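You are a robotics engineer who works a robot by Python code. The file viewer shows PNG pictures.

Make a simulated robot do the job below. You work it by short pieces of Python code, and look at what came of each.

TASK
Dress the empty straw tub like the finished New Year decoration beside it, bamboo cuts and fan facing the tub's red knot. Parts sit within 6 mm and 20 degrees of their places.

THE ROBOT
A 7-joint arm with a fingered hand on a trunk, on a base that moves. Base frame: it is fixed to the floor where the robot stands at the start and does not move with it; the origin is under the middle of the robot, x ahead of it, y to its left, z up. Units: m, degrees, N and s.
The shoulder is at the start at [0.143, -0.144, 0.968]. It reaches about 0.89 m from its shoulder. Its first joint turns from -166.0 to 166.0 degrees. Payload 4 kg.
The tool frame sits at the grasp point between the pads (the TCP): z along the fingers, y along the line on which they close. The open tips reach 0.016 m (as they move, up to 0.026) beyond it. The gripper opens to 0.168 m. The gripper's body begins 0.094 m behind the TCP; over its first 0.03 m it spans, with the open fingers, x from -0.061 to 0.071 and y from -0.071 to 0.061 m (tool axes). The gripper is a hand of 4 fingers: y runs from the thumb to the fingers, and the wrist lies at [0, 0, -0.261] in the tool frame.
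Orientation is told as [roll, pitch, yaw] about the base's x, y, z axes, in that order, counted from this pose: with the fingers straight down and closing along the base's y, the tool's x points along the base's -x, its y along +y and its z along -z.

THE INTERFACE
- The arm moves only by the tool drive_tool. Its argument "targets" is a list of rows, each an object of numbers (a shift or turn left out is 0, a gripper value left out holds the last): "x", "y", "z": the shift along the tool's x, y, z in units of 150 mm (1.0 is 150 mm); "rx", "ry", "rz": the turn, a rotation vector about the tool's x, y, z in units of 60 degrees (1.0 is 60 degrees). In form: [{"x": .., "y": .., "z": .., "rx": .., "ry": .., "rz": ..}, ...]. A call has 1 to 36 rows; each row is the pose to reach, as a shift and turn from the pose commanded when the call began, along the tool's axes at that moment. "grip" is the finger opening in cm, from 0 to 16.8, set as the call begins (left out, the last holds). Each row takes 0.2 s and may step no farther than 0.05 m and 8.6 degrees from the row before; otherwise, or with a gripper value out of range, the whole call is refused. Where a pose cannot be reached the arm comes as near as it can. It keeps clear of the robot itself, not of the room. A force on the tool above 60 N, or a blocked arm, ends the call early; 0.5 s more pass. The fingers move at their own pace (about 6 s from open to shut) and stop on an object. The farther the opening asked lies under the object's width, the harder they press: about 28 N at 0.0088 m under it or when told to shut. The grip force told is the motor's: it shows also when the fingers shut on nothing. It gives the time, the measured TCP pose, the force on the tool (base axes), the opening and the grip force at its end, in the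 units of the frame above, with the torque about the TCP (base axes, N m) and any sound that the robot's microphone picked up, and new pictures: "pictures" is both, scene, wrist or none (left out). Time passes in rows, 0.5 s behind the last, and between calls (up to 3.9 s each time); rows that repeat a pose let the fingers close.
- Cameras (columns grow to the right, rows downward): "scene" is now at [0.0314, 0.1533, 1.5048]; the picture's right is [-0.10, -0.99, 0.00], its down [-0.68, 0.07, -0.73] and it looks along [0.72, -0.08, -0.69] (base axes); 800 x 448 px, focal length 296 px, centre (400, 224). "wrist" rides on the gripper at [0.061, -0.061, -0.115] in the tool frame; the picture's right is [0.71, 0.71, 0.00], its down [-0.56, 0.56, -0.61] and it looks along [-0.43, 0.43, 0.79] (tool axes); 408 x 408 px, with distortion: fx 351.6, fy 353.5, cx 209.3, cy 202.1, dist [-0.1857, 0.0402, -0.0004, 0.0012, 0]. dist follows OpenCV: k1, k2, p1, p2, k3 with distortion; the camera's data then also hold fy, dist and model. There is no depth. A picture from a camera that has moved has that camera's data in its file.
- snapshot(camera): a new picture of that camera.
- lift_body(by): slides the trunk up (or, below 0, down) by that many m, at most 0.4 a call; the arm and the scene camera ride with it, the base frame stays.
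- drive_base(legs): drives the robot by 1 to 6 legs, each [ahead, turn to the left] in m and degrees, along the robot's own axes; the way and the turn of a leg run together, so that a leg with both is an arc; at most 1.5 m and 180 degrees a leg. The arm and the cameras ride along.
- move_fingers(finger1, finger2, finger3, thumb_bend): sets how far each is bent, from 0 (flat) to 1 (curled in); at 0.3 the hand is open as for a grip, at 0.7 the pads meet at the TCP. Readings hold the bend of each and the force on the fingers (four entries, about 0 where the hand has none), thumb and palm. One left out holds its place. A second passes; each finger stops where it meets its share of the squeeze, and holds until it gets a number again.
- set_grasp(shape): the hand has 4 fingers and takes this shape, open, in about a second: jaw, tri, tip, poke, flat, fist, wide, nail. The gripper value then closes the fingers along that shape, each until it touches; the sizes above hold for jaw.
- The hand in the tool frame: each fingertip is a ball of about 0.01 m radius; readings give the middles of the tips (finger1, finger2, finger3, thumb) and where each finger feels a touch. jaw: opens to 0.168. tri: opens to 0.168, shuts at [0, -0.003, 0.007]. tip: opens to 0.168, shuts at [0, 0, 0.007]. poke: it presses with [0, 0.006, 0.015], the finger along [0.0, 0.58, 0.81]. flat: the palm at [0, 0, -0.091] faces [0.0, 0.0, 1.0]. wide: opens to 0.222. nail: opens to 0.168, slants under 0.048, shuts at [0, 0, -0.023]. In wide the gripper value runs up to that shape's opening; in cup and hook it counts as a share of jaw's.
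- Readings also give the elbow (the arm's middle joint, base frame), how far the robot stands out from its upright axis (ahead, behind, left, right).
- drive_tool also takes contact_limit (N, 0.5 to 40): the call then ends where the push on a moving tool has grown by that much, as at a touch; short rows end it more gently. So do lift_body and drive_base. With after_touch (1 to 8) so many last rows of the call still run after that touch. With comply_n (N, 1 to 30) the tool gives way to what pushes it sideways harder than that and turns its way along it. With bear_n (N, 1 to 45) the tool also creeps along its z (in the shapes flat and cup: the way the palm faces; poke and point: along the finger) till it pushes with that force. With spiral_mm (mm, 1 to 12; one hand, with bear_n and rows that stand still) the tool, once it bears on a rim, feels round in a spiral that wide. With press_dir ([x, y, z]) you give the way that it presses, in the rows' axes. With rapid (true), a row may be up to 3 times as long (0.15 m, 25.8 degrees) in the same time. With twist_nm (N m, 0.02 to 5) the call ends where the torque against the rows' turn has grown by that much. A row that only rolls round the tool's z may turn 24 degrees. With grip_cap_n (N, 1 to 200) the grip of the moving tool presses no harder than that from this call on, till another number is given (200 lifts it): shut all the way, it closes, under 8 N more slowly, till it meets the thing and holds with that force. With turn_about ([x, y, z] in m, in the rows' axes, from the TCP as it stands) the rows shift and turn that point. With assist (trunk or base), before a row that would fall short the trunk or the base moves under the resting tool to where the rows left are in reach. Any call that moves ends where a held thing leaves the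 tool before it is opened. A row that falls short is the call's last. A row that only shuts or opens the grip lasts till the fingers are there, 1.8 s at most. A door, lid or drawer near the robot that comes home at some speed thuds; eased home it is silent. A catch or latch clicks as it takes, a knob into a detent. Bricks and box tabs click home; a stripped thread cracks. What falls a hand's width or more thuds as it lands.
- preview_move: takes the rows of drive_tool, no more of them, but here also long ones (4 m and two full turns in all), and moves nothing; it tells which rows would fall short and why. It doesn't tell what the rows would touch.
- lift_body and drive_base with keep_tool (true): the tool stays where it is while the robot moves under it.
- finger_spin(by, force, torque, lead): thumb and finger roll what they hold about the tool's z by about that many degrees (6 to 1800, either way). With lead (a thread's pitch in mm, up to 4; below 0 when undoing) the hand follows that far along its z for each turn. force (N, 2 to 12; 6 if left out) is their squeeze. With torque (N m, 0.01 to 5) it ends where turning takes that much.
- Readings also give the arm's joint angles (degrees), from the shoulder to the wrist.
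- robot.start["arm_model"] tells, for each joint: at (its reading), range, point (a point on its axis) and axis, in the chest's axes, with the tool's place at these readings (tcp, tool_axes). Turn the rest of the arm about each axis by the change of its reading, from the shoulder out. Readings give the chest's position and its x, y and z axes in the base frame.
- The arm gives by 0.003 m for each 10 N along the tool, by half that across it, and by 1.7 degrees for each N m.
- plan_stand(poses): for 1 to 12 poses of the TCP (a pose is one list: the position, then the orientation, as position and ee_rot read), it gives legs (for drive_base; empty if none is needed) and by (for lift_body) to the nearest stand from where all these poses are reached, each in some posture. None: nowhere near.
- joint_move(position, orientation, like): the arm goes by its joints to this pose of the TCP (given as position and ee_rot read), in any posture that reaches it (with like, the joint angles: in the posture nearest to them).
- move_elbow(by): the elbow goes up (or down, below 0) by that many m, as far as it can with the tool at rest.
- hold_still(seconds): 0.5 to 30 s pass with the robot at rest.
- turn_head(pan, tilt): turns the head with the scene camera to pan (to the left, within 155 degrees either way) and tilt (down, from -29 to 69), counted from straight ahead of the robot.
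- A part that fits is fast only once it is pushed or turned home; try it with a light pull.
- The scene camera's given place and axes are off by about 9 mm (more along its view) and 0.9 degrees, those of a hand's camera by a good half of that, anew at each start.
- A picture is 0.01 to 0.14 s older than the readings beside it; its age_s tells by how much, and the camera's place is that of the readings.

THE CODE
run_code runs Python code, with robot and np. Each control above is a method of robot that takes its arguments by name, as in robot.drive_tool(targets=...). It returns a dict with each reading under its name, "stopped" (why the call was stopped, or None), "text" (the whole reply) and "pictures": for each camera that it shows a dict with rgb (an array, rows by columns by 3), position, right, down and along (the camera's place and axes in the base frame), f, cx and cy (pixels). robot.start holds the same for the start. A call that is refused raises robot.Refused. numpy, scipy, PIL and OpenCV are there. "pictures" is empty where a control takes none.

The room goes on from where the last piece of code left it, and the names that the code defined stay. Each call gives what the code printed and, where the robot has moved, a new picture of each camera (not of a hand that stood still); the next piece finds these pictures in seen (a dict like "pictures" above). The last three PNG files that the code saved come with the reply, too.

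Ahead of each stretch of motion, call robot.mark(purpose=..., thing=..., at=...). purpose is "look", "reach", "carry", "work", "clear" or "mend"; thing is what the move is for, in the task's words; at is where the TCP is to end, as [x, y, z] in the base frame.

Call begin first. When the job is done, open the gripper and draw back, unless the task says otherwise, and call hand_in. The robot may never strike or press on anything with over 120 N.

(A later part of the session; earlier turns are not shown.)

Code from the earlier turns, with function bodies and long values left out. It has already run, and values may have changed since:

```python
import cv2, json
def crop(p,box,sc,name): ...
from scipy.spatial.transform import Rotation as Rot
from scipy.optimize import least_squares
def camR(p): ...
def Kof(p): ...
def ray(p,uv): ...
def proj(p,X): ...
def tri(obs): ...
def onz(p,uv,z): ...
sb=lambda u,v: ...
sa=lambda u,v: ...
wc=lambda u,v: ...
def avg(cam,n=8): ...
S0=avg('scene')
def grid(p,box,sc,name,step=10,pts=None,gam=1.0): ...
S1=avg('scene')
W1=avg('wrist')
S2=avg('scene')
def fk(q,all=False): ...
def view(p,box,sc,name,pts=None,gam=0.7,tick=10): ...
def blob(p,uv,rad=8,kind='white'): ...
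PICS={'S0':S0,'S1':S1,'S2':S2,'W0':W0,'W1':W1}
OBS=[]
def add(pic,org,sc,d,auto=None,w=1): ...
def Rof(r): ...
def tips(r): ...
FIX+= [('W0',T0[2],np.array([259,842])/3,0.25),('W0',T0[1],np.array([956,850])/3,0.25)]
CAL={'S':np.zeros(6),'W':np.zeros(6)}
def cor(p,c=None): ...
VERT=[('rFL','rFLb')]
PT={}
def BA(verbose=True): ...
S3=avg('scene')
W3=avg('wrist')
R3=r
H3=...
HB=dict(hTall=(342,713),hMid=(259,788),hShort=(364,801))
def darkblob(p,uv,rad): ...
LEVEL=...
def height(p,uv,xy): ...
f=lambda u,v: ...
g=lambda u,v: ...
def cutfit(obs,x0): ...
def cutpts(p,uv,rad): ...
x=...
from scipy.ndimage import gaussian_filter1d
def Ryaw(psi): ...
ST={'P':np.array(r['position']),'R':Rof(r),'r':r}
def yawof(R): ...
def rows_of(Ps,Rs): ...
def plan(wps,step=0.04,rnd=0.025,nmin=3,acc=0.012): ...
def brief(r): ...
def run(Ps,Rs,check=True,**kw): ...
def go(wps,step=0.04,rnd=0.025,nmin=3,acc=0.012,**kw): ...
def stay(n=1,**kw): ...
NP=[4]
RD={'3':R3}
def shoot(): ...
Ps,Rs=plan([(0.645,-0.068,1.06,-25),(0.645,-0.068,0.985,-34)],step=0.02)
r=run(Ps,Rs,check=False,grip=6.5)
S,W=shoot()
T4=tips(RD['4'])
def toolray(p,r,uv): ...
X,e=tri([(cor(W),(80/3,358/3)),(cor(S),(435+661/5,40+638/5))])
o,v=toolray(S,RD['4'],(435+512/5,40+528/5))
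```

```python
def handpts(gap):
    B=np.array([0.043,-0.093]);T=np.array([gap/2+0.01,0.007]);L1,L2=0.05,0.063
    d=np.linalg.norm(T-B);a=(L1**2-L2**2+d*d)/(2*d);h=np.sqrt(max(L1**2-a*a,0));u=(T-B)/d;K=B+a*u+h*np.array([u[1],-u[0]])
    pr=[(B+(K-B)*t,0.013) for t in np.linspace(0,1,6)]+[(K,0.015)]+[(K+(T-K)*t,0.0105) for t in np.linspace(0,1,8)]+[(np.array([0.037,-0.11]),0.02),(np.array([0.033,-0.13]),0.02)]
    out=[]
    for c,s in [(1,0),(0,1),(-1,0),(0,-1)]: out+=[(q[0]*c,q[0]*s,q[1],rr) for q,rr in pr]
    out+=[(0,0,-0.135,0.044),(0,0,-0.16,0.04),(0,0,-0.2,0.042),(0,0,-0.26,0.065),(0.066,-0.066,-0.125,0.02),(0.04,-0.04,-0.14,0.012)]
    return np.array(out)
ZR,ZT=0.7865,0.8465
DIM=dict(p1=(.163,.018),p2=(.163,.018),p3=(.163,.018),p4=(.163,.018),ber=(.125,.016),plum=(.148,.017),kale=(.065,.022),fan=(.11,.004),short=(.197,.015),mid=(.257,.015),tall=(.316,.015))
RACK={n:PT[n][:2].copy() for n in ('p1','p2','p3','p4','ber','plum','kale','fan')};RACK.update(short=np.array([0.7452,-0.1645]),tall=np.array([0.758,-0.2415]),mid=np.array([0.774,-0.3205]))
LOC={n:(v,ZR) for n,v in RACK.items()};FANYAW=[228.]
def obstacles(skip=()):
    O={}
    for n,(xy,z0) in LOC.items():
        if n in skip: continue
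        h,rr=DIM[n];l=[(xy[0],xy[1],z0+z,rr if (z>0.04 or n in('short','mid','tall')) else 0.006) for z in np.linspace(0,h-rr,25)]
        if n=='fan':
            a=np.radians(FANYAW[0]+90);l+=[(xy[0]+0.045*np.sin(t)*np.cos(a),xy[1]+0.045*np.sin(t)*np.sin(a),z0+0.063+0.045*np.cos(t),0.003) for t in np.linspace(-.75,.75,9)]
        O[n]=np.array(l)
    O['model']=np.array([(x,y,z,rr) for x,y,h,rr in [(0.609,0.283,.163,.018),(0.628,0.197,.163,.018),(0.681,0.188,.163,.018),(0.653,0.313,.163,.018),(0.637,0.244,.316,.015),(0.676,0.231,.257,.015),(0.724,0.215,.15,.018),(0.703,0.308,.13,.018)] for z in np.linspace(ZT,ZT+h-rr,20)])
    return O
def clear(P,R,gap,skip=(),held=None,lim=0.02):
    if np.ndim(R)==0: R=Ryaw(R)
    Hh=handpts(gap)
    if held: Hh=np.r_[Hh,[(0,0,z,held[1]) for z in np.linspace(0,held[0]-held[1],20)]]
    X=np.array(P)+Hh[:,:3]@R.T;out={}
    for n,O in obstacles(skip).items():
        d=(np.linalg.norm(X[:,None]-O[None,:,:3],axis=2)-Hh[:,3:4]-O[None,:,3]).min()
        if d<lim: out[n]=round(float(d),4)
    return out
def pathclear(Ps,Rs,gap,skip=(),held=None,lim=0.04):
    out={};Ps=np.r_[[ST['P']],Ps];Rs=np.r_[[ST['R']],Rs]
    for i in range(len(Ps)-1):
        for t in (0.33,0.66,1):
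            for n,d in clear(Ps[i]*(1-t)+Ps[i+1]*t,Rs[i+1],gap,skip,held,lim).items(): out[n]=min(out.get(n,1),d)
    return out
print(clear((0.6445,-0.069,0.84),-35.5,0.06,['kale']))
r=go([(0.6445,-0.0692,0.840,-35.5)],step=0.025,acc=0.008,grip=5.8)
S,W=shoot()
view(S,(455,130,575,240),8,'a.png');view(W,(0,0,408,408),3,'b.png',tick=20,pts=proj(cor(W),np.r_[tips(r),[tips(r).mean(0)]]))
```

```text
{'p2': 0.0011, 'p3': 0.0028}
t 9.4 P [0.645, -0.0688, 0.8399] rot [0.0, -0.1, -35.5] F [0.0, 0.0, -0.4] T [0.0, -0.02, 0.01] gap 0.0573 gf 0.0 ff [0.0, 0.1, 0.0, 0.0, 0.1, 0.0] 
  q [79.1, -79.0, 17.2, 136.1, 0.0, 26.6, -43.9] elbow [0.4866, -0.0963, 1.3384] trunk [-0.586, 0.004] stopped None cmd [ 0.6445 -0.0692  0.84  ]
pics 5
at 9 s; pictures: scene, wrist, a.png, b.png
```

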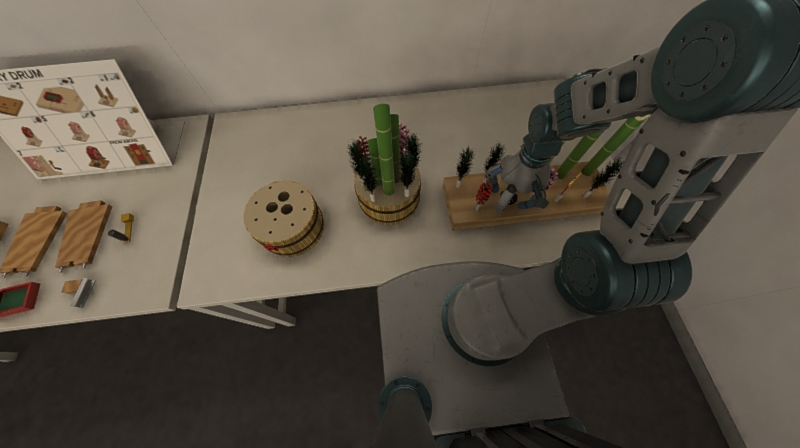

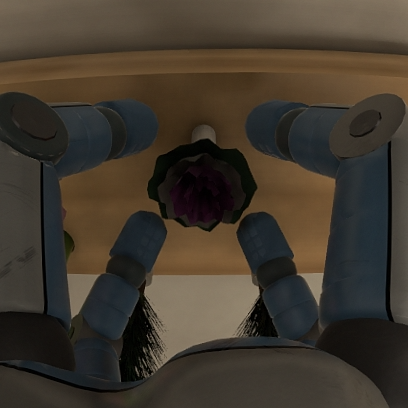

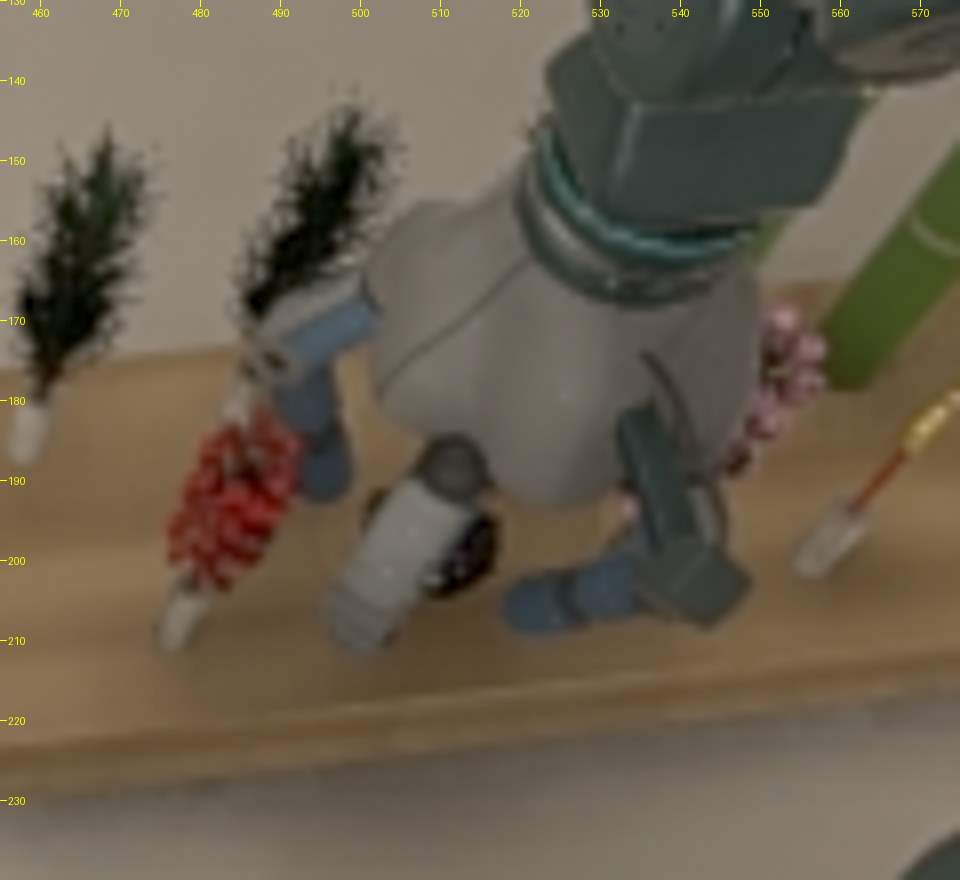

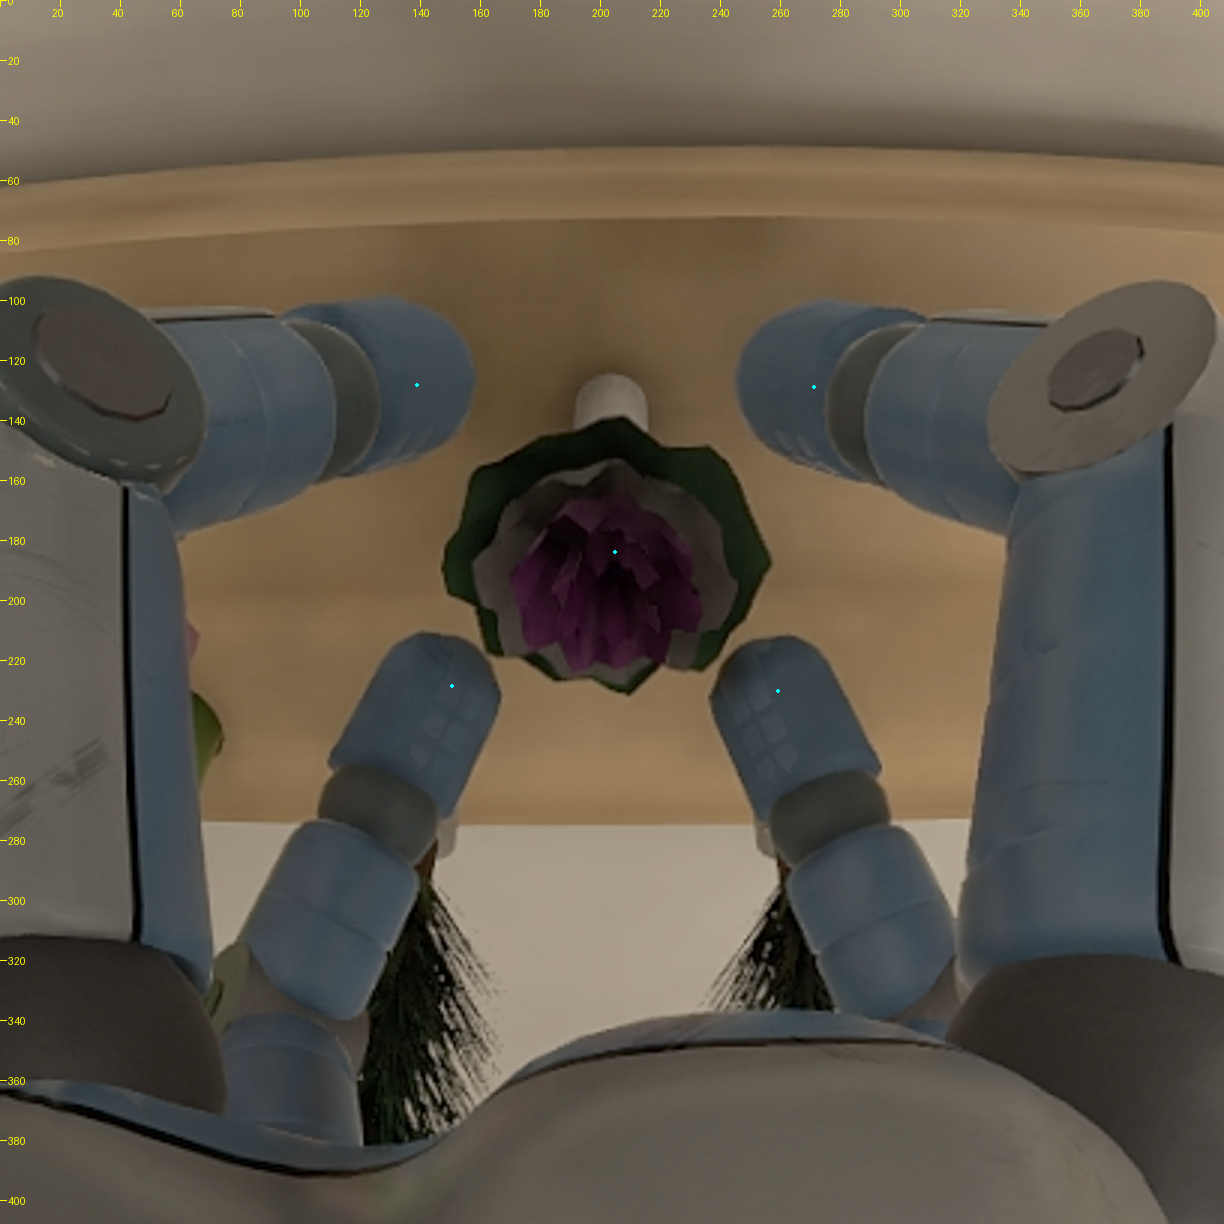

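```python
print(onz(cor(W),(612/3,408/3),ZR))
r=stay(2,grip=0,grip_cap_n=8)
S,W=shoot()
view(W,(100,50,310,290),5,'b.png',tick=20,pts=proj(cor(W),np.r_[tips(r),[tips(r).mean(0)]]),gam=0.5)
```

```text
[ 0.6453 -0.07    0.7865]
t 11.9 P [0.6445, -0.069, 0.8402] rot [0.0, -0.1, -35.5] F [-0.9, -0.4, 0.5] T [-0.02, 0.05, 0.03] gap 0.0078 gf 7.9 ff [7.2, 9.4, 6.7, 0.0, 10.3, 0.0] 
  q [79.0, -79.0, 17.1, 136.2, 0.1, 26.7, -43.9] elbow [0.4866, -0.0963, 1.3384] trunk [-0.586, 0.004] stopped None cmd [ 0.6445 -0.0692  0.84  ]
  > mean force: [-0.19, -0.06, 0.14]
  > touch: [[0.0069, 0.0008, 0.0056], [-0.0005, 0.0088, 0.005], [-0.0071, 0.0018, 0.006], [0.0007, -0.0033, 0.0056]]
pics 6
at 12 s; pictures: scene, wrist, b.png
```

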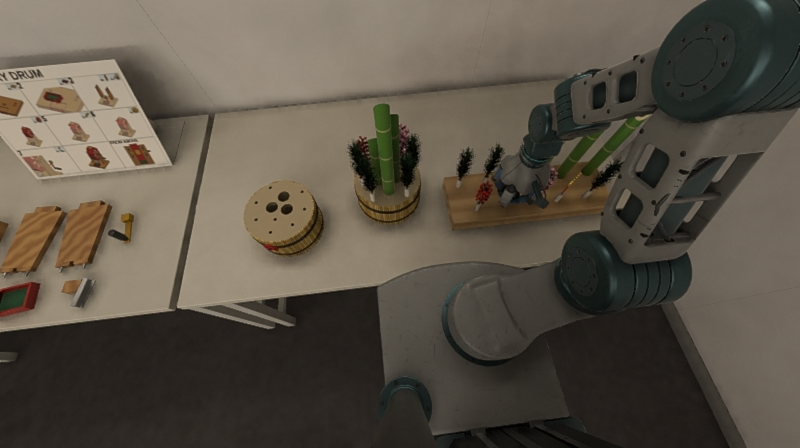

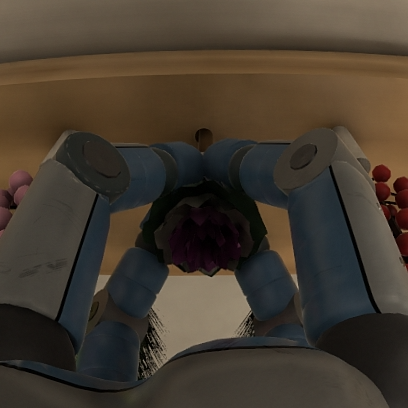

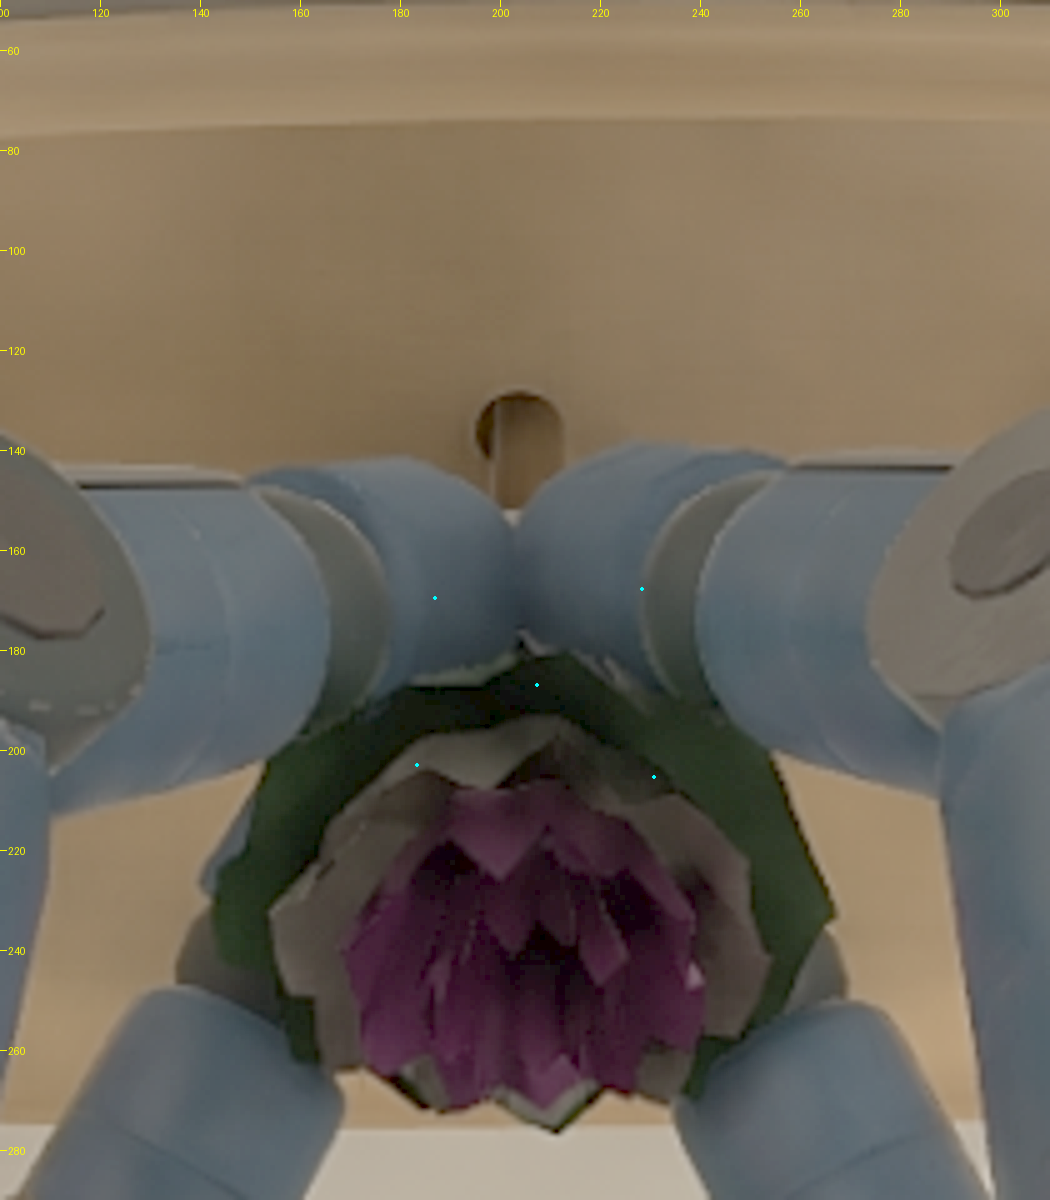

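```python
h=PT['hKale']
Ps,Rs=plan([(0.6445,-0.0692,0.99,-35.5),(0.56,0.03,1.04,-35.5),(0.505,0.2,1.05,-38),(0.505,0.45,1.02,-45),(h[0],h[1],0.98,-45),(h[0],h[1],0.937,-45)],rnd=0.05,acc=0.008)
print(len(Ps),pathclear(Ps,Rs,0.01,['kale'],held=(0.075,0.006)))
robot.mark(purpose='carry',thing='ornamental kale',at=[h[0],h[1],0.878])
r=run(Ps,Rs)
S,W=shoot()
HN=list(H3)+list(HB)
view(S,(225,150,345,270),8,'a.png',pts=proj(cor(S),[PT[n] for n in HN]));view(W,(0,0,408,408),3,'b.png',tick=20,pts=proj(cor(W),[PT[n] for n in HN]))
```

```text
27 {'p2': 0.0103, 'p3': 0.0125, 'ber': 0.0212, 'plum': 0.0199}
t 17.8 P [0.507, 0.5296, 0.9354] rot [-0.1, 0.0, -45.0] F [-0.4, -0.6, 0.4] T [0.02, 0.0, 0.01] gap 0.0068 gf 8.2 ff [6.3, 9.9, 6.5, 0.0, 5.8, 0.0] 
  q [9.4, -85.7, 44.8, 65.6, 0.1, 69.8, 42.0] elbow [0.4891, 0.2469, 1.2633] trunk [-0.586, 0.004] stopped None cmd [0.5063 0.5284 0.937 ]
  > touch: [[0.0056, 0.0023, 0.0059], [0.0002, 0.0097, 0.0066], [-0.0063, 0.002, 0.0059], [-0.0002, -0.0024, 0.0071]]
pics 7
at 18 s; pictures: scene, wrist, a.png, b.png
```

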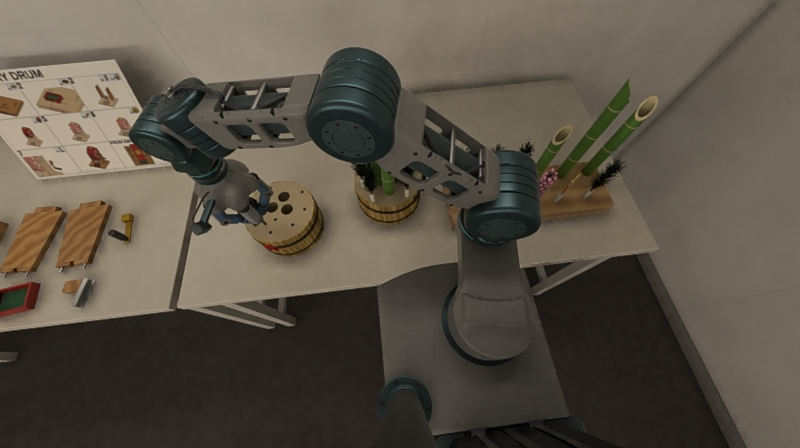

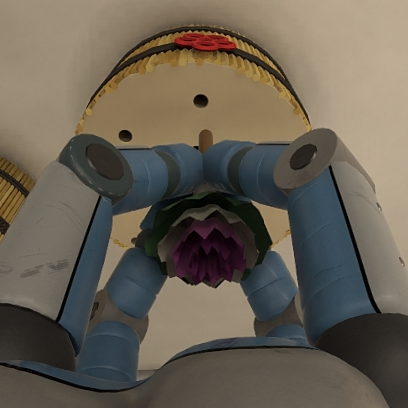

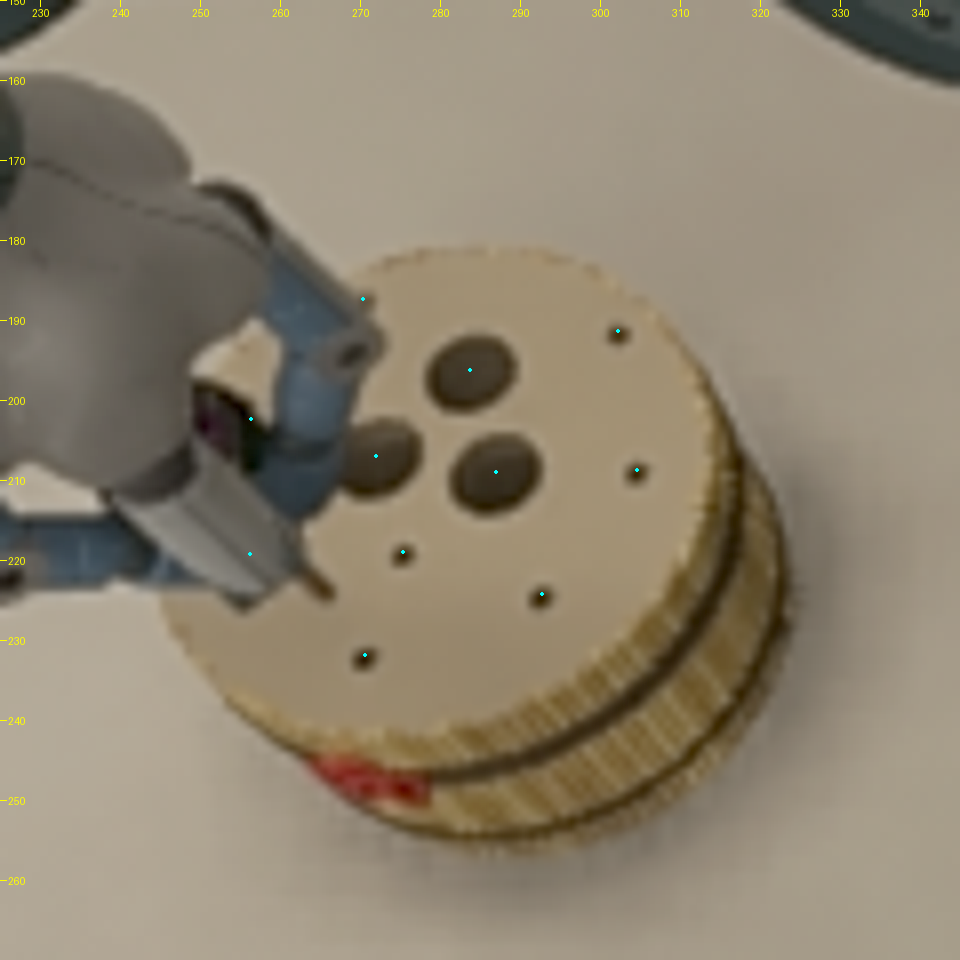

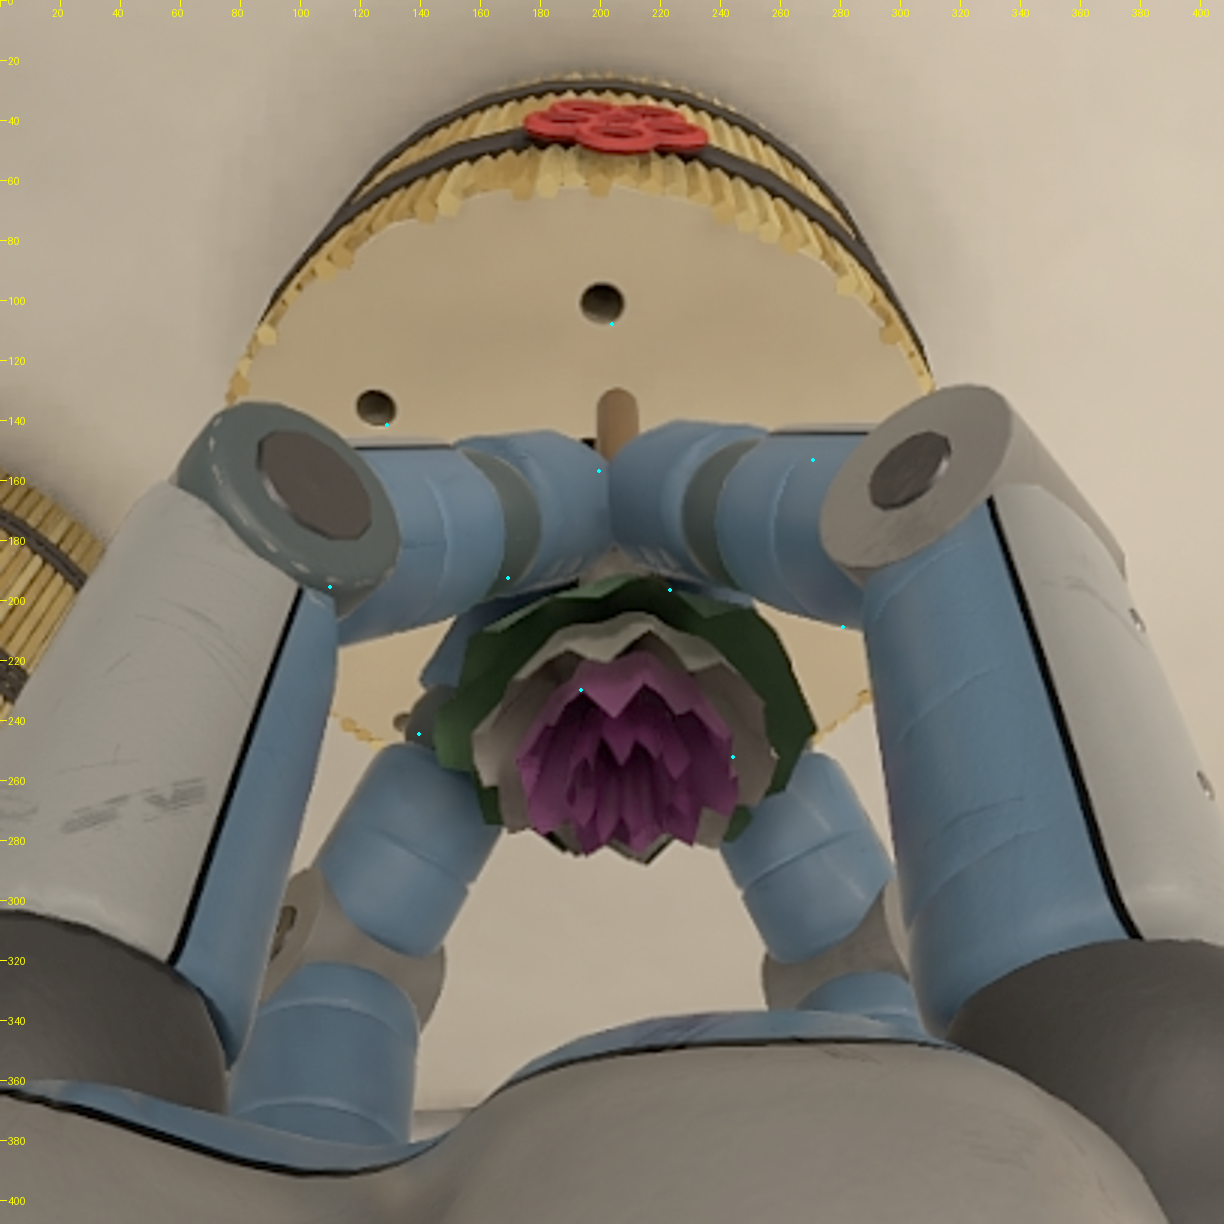

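```python
def addholes(pc,names,tol=1.5):
    p=PICS[pc]
    for n in names:
        g=proj(cor(p),PT[n])[0];q,a=darkblob(p,g,10 if n in HB else 5)
        if np.linalg.norm(q-g)<tol: OBS.append((pc,n,q,2))
        else: print('skip',n,q-g)
addholes('S7',['hBR','hR','hBer','hFan','hKale','hTall','hShort'])
add('W7',(0,0),3,dict(hKale=(602,303),hBer=(376,407.5)),w=2)
add('W7',(0,0),3,dict(hBR=(408,722)),w=0.7)
add('W7',(0,0),3,dict(tip7=(617.5,407)));add('S7',(225,150),8,dict(tip7=(325,591)))
from scipy.sparse import lil_matrix
PE={}
def BA(verbose=True,show=None):
    names=sorted({o[1] for o in OBS});pics=sorted({o[0] for o in OBS}|{f[0] for f in FIX})
    X0=[]
    for n in names:
        if n in PT: X0.append(PT[n]);continue
        ob=[(cor(PICS[o[0]]),o[2]) for o in OBS if o[1]==n]
        X0.append(tri(ob)[0] if len(ob)>1 else onz(*ob[0],0.85))
    x0=np.r_[CAL['S'],CAL['W'],np.ravel([PE.get(p,np.zeros(6)) for p in pics]),np.ravel(X0)];k0=12+6*len(pics)
    by={pc:[o for o in OBS if o[0]==pc] for pc in pics}
    def res(x,rep=False):
        X=dict(zip(names,x[k0:].reshape(-1,3)));out=[]
        for i,pc in enumerate(pics):
            e=x[12+6*i:18+6*i];c=cor(PICS[pc],(x[:6] if pc[0]=='S' else x[6:12])+e)
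            ob=[(X[o[1]],o[2],o[3],o[1]) for o in by[pc]]+[(f[1],f[2],f[3],'fix') for f in FIX if f[0]==pc]
            d=proj(c,[o[0] for o in ob])-np.array([o[1] for o in ob])
            if rep and (show is None or pc in show): print(pc,'e',np.round(e*1000,1),' '.join('%s(%.1f,%.1f)'%(o[3],*dd) for o,dd in zip(ob,d)))
            out+=list((d*np.array([o[2] for o in ob])[:,None]/(0.3 if pc[0]=='S' else 0.5)).ravel())+list(e[:3]/(0.0007 if pc[0]=='S' else 0.001))+list(e[3:]/(0.001 if pc[0]=='S' else 0.002))
        out+=list(x[:3]/0.009)+list(x[3:6]/0.016)+list(x[6:9]/0.005)+list(x[9:12]/0.009)
        for L in LEVEL:
            z=np.array([X[n][2] for n in L if n in X]);out+=list((z-z.mean())/0.0004)
        for a,b in VERT: out+=list((X[a]-X[b])[:2]/0.0005)
        return np.array(out)
    s=least_squares(res,x0,x_scale=0.01,loss='soft_l1',f_scale=2,max_nfev=12)
    CAL['S']=s.x[:6];CAL['W']=s.x[6:12];PT.update(zip(names,s.x[k0:].reshape(-1,3)));PE.update(zip(pics,s.x[12:k0].reshape(-1,6)))
    sd=np.sqrt(np.diag(np.linalg.pinv(s.jac.T@s.jac)))
    if verbose:
        res(s.x,True);print(CAL,sd[:12],s.cost,s.status)
        for i,n in enumerate(names):
            if show is None or n in show: print(n,PT[n],sd[k0+3*i:k0+3*i+3])
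BA(show=['S7','W7','W4','S3','tip7','rFL','kale']+HN)
print('tip-hole',PT['tip7']-PT['hKale'],'tip-tcp',PT['tip7']-r['position'],'grip centre',tips(r).mean(0)-r['position'])
view(W,(170,80,240,170),10,'b.png');view(S,(255,212,282,240),30,'a.png',tick=5)
```

```text
S3 e [-0.  -0.3  0.2  0.4 -0.1 -0.4] hBL(-0.0,0.0) hBR(-0.1,-0.0) hL(0.0,-0.0) hR(-0.0,0.0) hPlum(0.0,-0.1) hBer(0.0,0.0) hFan(0.0,-0.0) hKale(-0.1,0.1) hTall(-0.0,0.0) hMid(0.0,-0.0) hShort(0.0,0.0) p1(-0.2,0.0) ber(0.2,-0.2) p3(0.0,0.1) plum(-0.3,-0.0) rFL(0.6,-0.4) rFLb(-0.0,0.7) rBL(0.1,0.3) mBR(-0.1,-0.6) mBL(0.2,-0.2)
S7 e [ 0.  -0.2 -0.   0.3 -0.   0.1] hBR(0.0,0.0) hR(-0.0,-0.0) hBer(0.1,-0.1) hFan(-0.0,-0.0) hKale(-0.0,0.0) hTall(-0.0,-0.0) hShort(0.0,0.0) tip7(0.0,0.0)
W4 e [-0.3  0.1  0.9  1.4  1.2 -0. ] p2(-0.3,-0.3) p3(0.6,-0.4) fan(0.7,0.1) plum(-0.7,-0.3) ber(0.3,-0.1) kale(0.2,0.6) rFL(-0.3,-0.3) rFLb(-0.1,0.1) fix(0.7,1.9) fix(-2.8,1.4) fix(-2.3,-0.3) fix(0.3,0.1)
W7 e [ 0.1  0.8  0.3 -0.7  0.3 -0.1] hKale(-0.0,0.1) hBer(-0.0,-0.1) hBR(0.4,0.2) tip7(0.0,0.0)
{'S': array([ 0.0061,  0.0099,  0.0166, -0.0103, -0.0136,  0.0188]), 'W': array([ 0.0015,  0.0017, -0.0035,  0.0073,  0.0056, -0.0097])} [0.0018 0.0015 0.0014 0.0022 0.0021 0.0018 0.001  0.0009 0.0013 0.0029 0.0033 0.0026] 56.361247063612296 0
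hBL [0.6303 0.5604 0.8468] [0.0016 0.0013 0.0018]
hBR [0.6229 0.4724 0.8468] [0.0014 0.0011 0.0017]
hBer [0.5269 0.4761 0.8468] [0.0013 0.0011 0.0017]
hFan [0.5386 0.5235 0.8468] [0.0014 0.0012 0.0018]
hKale [0.5028 0.5265 0.8467] [0.0013 0.0011 0.0018]
hL [0.5831 0.5854 0.8468] [0.0015 0.0013 0.0018]
hMid [0.572  0.5408 0.8468] [0.0015 0.0012 0.0018]
hPlum [0.5347 0.572  0.8468] [0.0014 0.0013 0.0018]
hR [0.5723 0.4555 0.8468] [0.0014 0.001  0.0018]
hShort [0.5688 0.5009 0.8468] [0.0014 0.0011 0.0018]
hTall [0.6054 0.5181 0.8468] [0.0015 0.0012 0.0018]
kale [ 0.6438 -0.0691  0.8394] [0.0011 0.0006 0.0019]
rFL [0.5824 0.0659 0.787 ] [0.0011 0.0008 0.0017]
tip7 [0.5132 0.5301 0.8735] [0.0015 0.0011 0.0023]
tip-hole [0.0104 0.0036 0.0268] tip-tcp [ 0.0062  0.0005 -0.0619] grip centre [ 0.0015  0.0013 -0.006 ]
at 18 s; pictures: b.png, a.png
```

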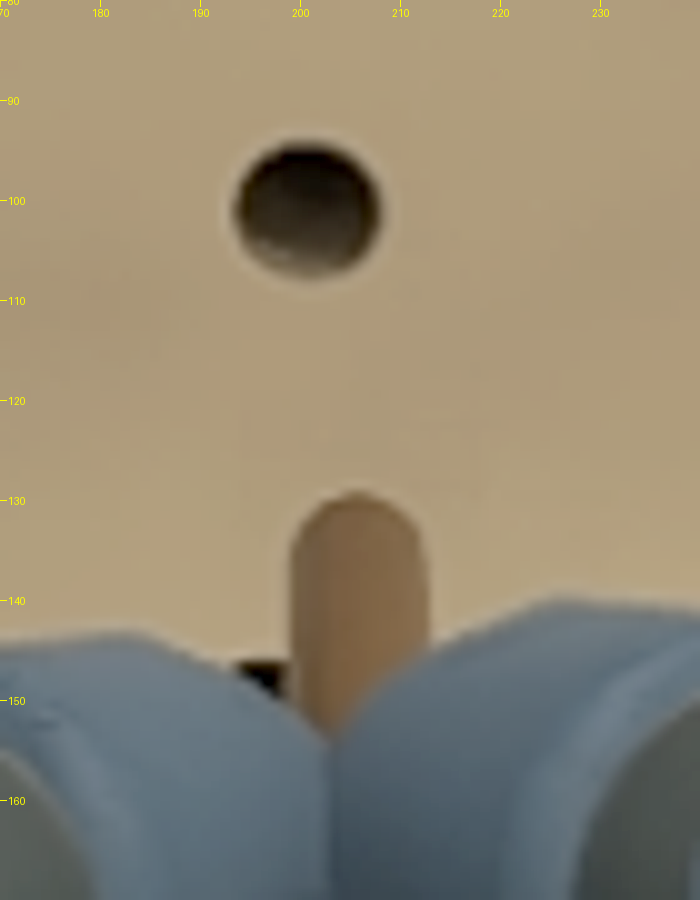

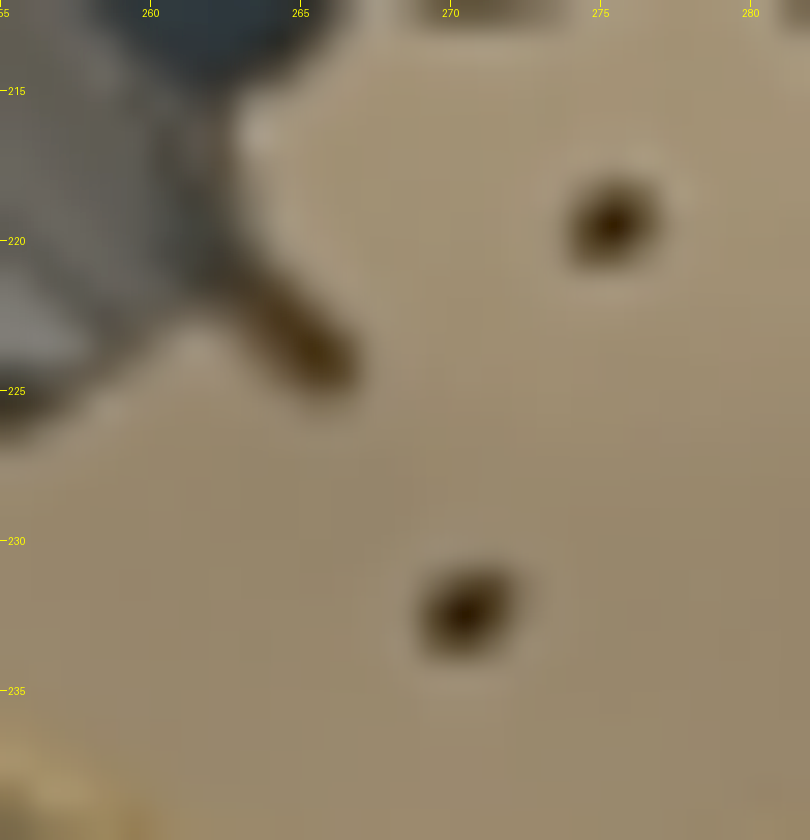

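```python
def rel(d,psi=None,**kw):
    P=ST['P']+np.array(d);return go([(*P,ST['R'] if psi is None else psi)],**kw)
r=rel((-0.0102,-0.0035,-0.020),acc=0.006)
S,W=shoot()
def near(hn,rw=35,rs=14):
    g=proj(cor(W),PT[hn])[0].astype(int);view(W,(g[0]-rw,g[1]-rw,g[0]+rw,g[1]+rw+20),10,'b.png',gam=0.6);ow=g-rw
    g=proj(cor(S),PT[hn])[0].astype(int);view(S,(g[0]-rs-4,g[1]-rs-4,g[0]+rs-4,g[1]+rs-4),30,'a.png',tick=5);print('origins S',g-rs-4,'x30  W',ow,'x10')
    return g-rs-4,ow
oS,oW=near('hKale')
```

```text
t 19.2 P [0.4967, 0.5246, 0.9155] rot [-0.1, -0.2, -45.1] F [-0.4, 0.1, -0.9] T [0.02, 0.01, -0.02] gap 0.0069 gf 8.1 ff [6.5, 10.2, 6.6, 0.0, 4.9, 0.0] 
  q [10.4, -87.9, 45.8, 67.9, 0.1, 66.3, 43.3] elbow [0.4892, 0.2489, 1.2605] trunk [-0.586, 0.004] stopped None cmd [0.4961 0.5249 0.917 ]
  > touch: [[0.0058, 0.0019, 0.005], [0.0001, 0.0097, 0.0066], [-0.0061, 0.0013, 0.0051], [0.0002, -0.0028, 0.0073]]
pics 8
origins S [252 214] x30  W [171  99] x10
at 19 s; pictures: scene, wrist, b.png, a.png
```

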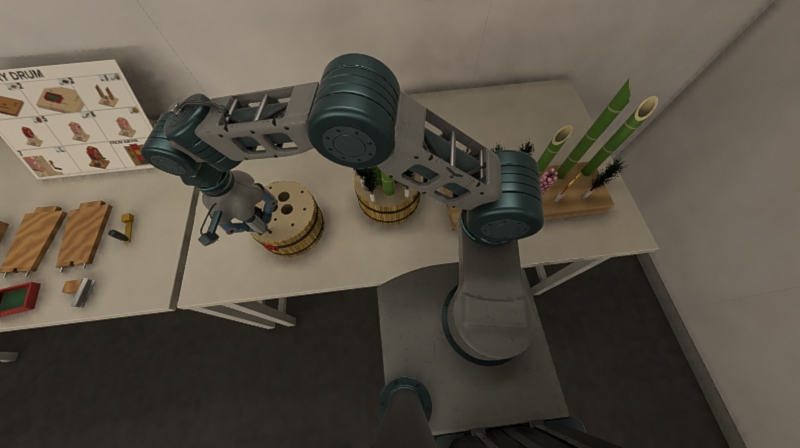

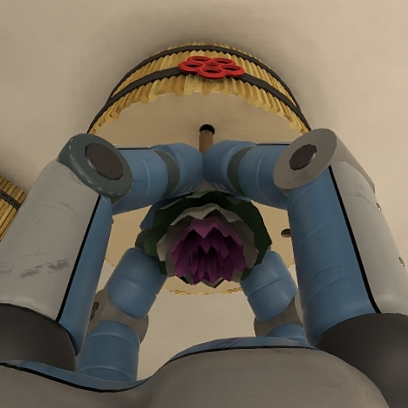

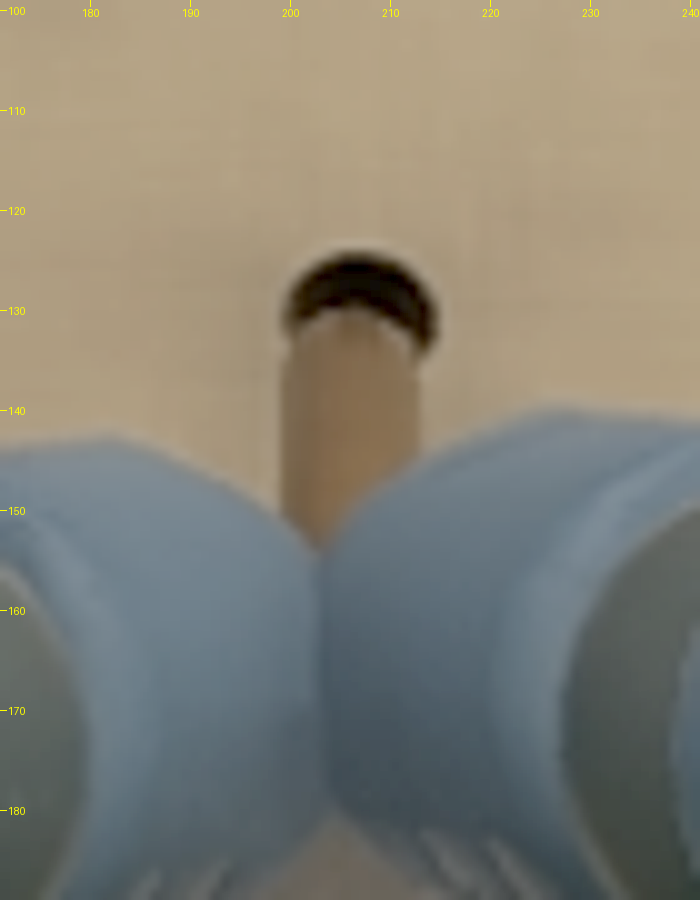

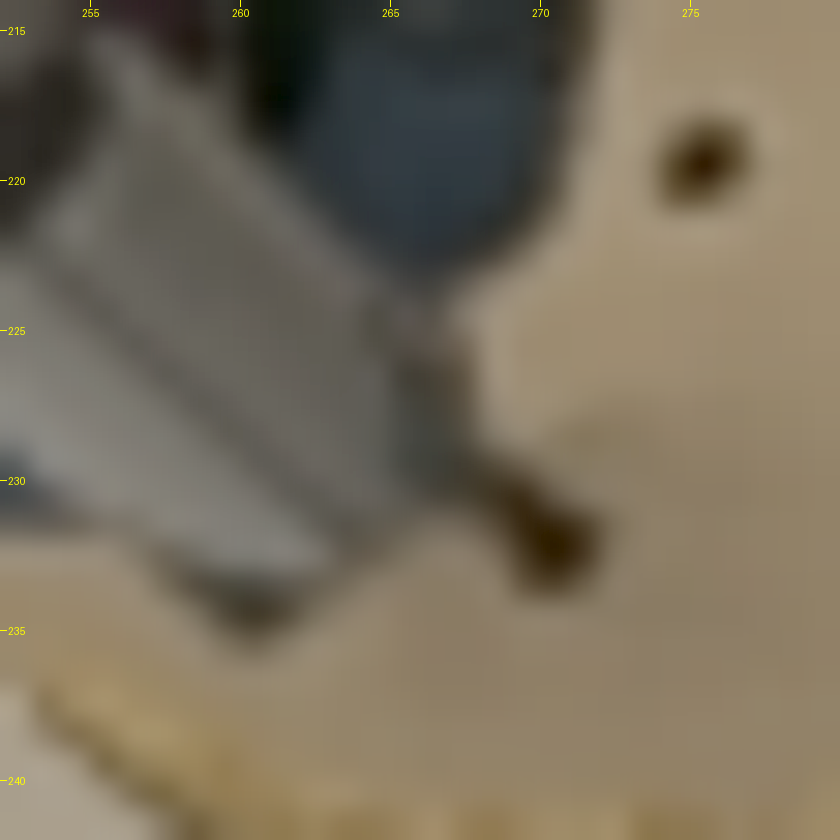

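```python
P0=ST['P'].copy()
r=go([(*(P0+[0,0.0005,-0.012]),-45),(*(P0+[0.002,0,-0.030]),-45),(*(P0+[0.002,0,-0.043]),-45)],step=0.004,acc=0.004,rnd=0.004,contact_limit=6)
S,W=shoot()
view(W,(100,50,310,290),4,'b.png',tick=20,gam=0.6)
```

```text
t 22.1 P [0.4979, 0.5254, 0.8741] rot [-0.2, -0.1, -45.1] F [-1.6, 0.4, 0.4] T [0.0, 0.06, -0.02] gap 0.0068 gf 8.0 ff [7.2, 9.9, 6.5, 0.0, 5.4, 0.0] 
  q [10.9, -88.1, 49.8, 69.6, -0.1, 60.7, 43.1] elbow [0.4907, 0.2575, 1.2442] trunk [-0.586, 0.004] stopped None cmd [0.4981 0.5249 0.874 ]
  > touch: [[0.0062, 0.0026, 0.0064], [0.0006, 0.0096, 0.0069], [-0.0067, 0.0022, 0.0062], [-0.0001, -0.0029, 0.007]]
pics 9
at 22 s; pictures: scene, wrist, b.png
```

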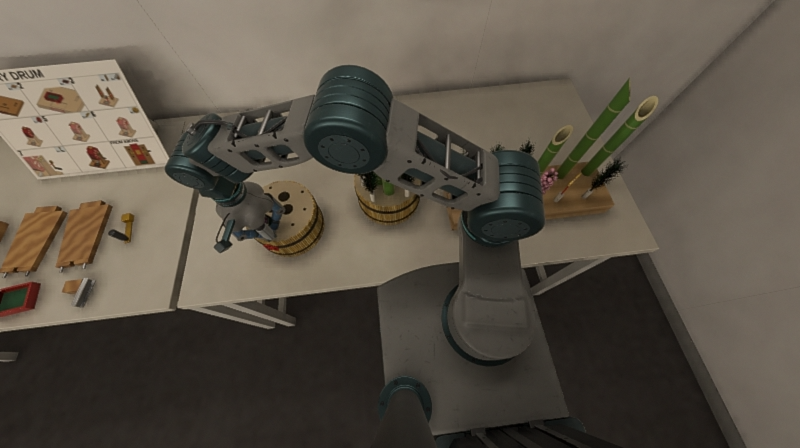

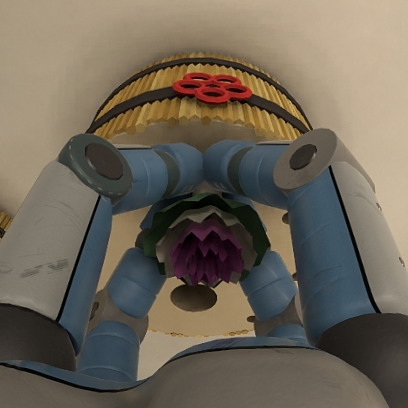

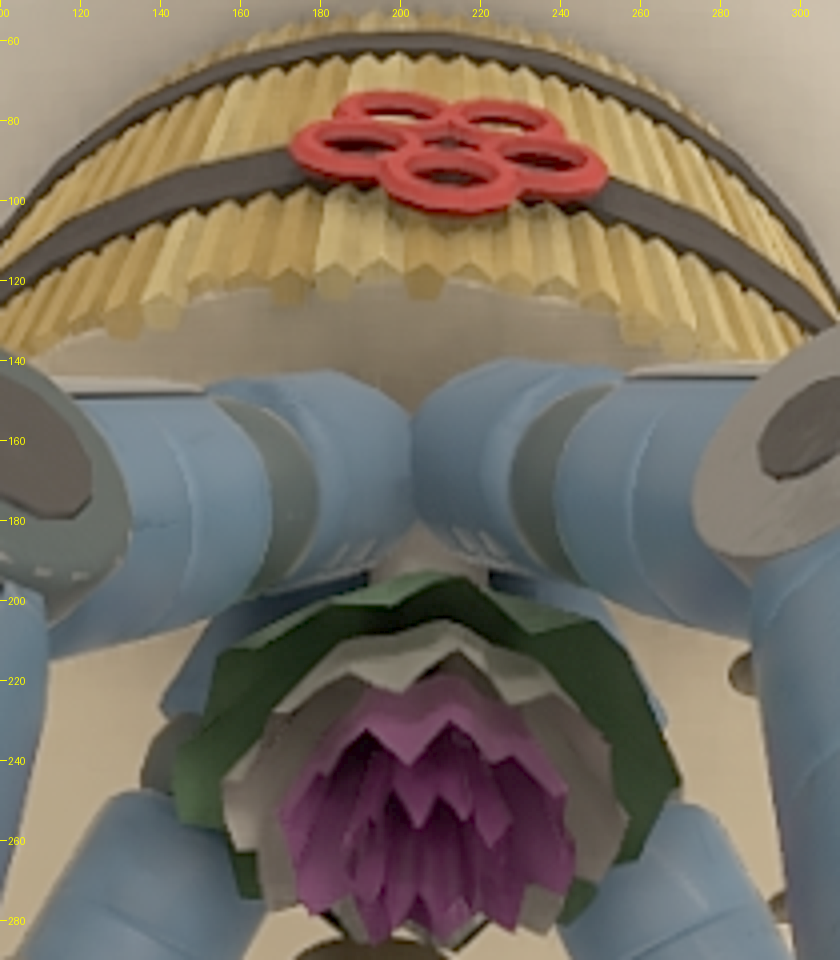

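```python
robot.mark(purpose='clear',thing='ornamental kale',at=[0.5,0.526,0.96])
r=stay(1,grip=5.6)
LOC['kale']=(PT['hKale'][:2],ZT)
S,W=shoot();view(W,(0,0,408,408),3,'c.png',tick=20,pts=proj(cor(W),[PT[n] for n in HN]))
f_=RACK['fan']
print([clear((*f_,z),2.3,0.03,['fan']) for z in (0.885,0.93,0.98)])
Ps,Rs=plan([(0.502,0.5262,0.885,-45),(0.503,0.5265,0.97,-45),(0.505,0.42,1.02,-40),(0.505,0.2,1.04,-28),(0.57,-0.03,1.02,-12),(0.635,-0.21,0.99,2.3),(*f_,0.97,2.3)],rnd=0.04,acc=0.008)
print(len(Ps),pathclear(Ps,Rs,0.056))
```

```text
t 23.3 P [0.4977, 0.5247, 0.8722] rot [-0.2, 0.0, -45.2] F [0.3, -0.6, 0.3] T [0.01, -0.01, 0.03] gap 0.0575 gf 0.0 ff [0.0, 0.0, 0.1, 0.0, 0.1, 0.0] 
  q [10.9, -88.1, 49.9, 69.7, 0.1, 60.6, 43.0] elbow [0.4907, 0.2575, 1.2442] trunk [-0.586, 0.004] stopped None cmd [0.4981 0.5249 0.874 ]
  > mean force: [-1.16, 0.0, 0.38]
pics 10
[{'p4': -0.0087, 'plum': -0.009, 'tall': 0.0078}, {'p4': 0.0149, 'plum': 0.0181, 'tall': 0.0073}, {'tall': 0.0073}]
28 {'kale': 0.0035, 'tall': 0.0035, 'plum': 0.0316, 'p4': 0.0256, 'short': 0.0314}
at 23 s; pictures: scene, wrist, c.png
```

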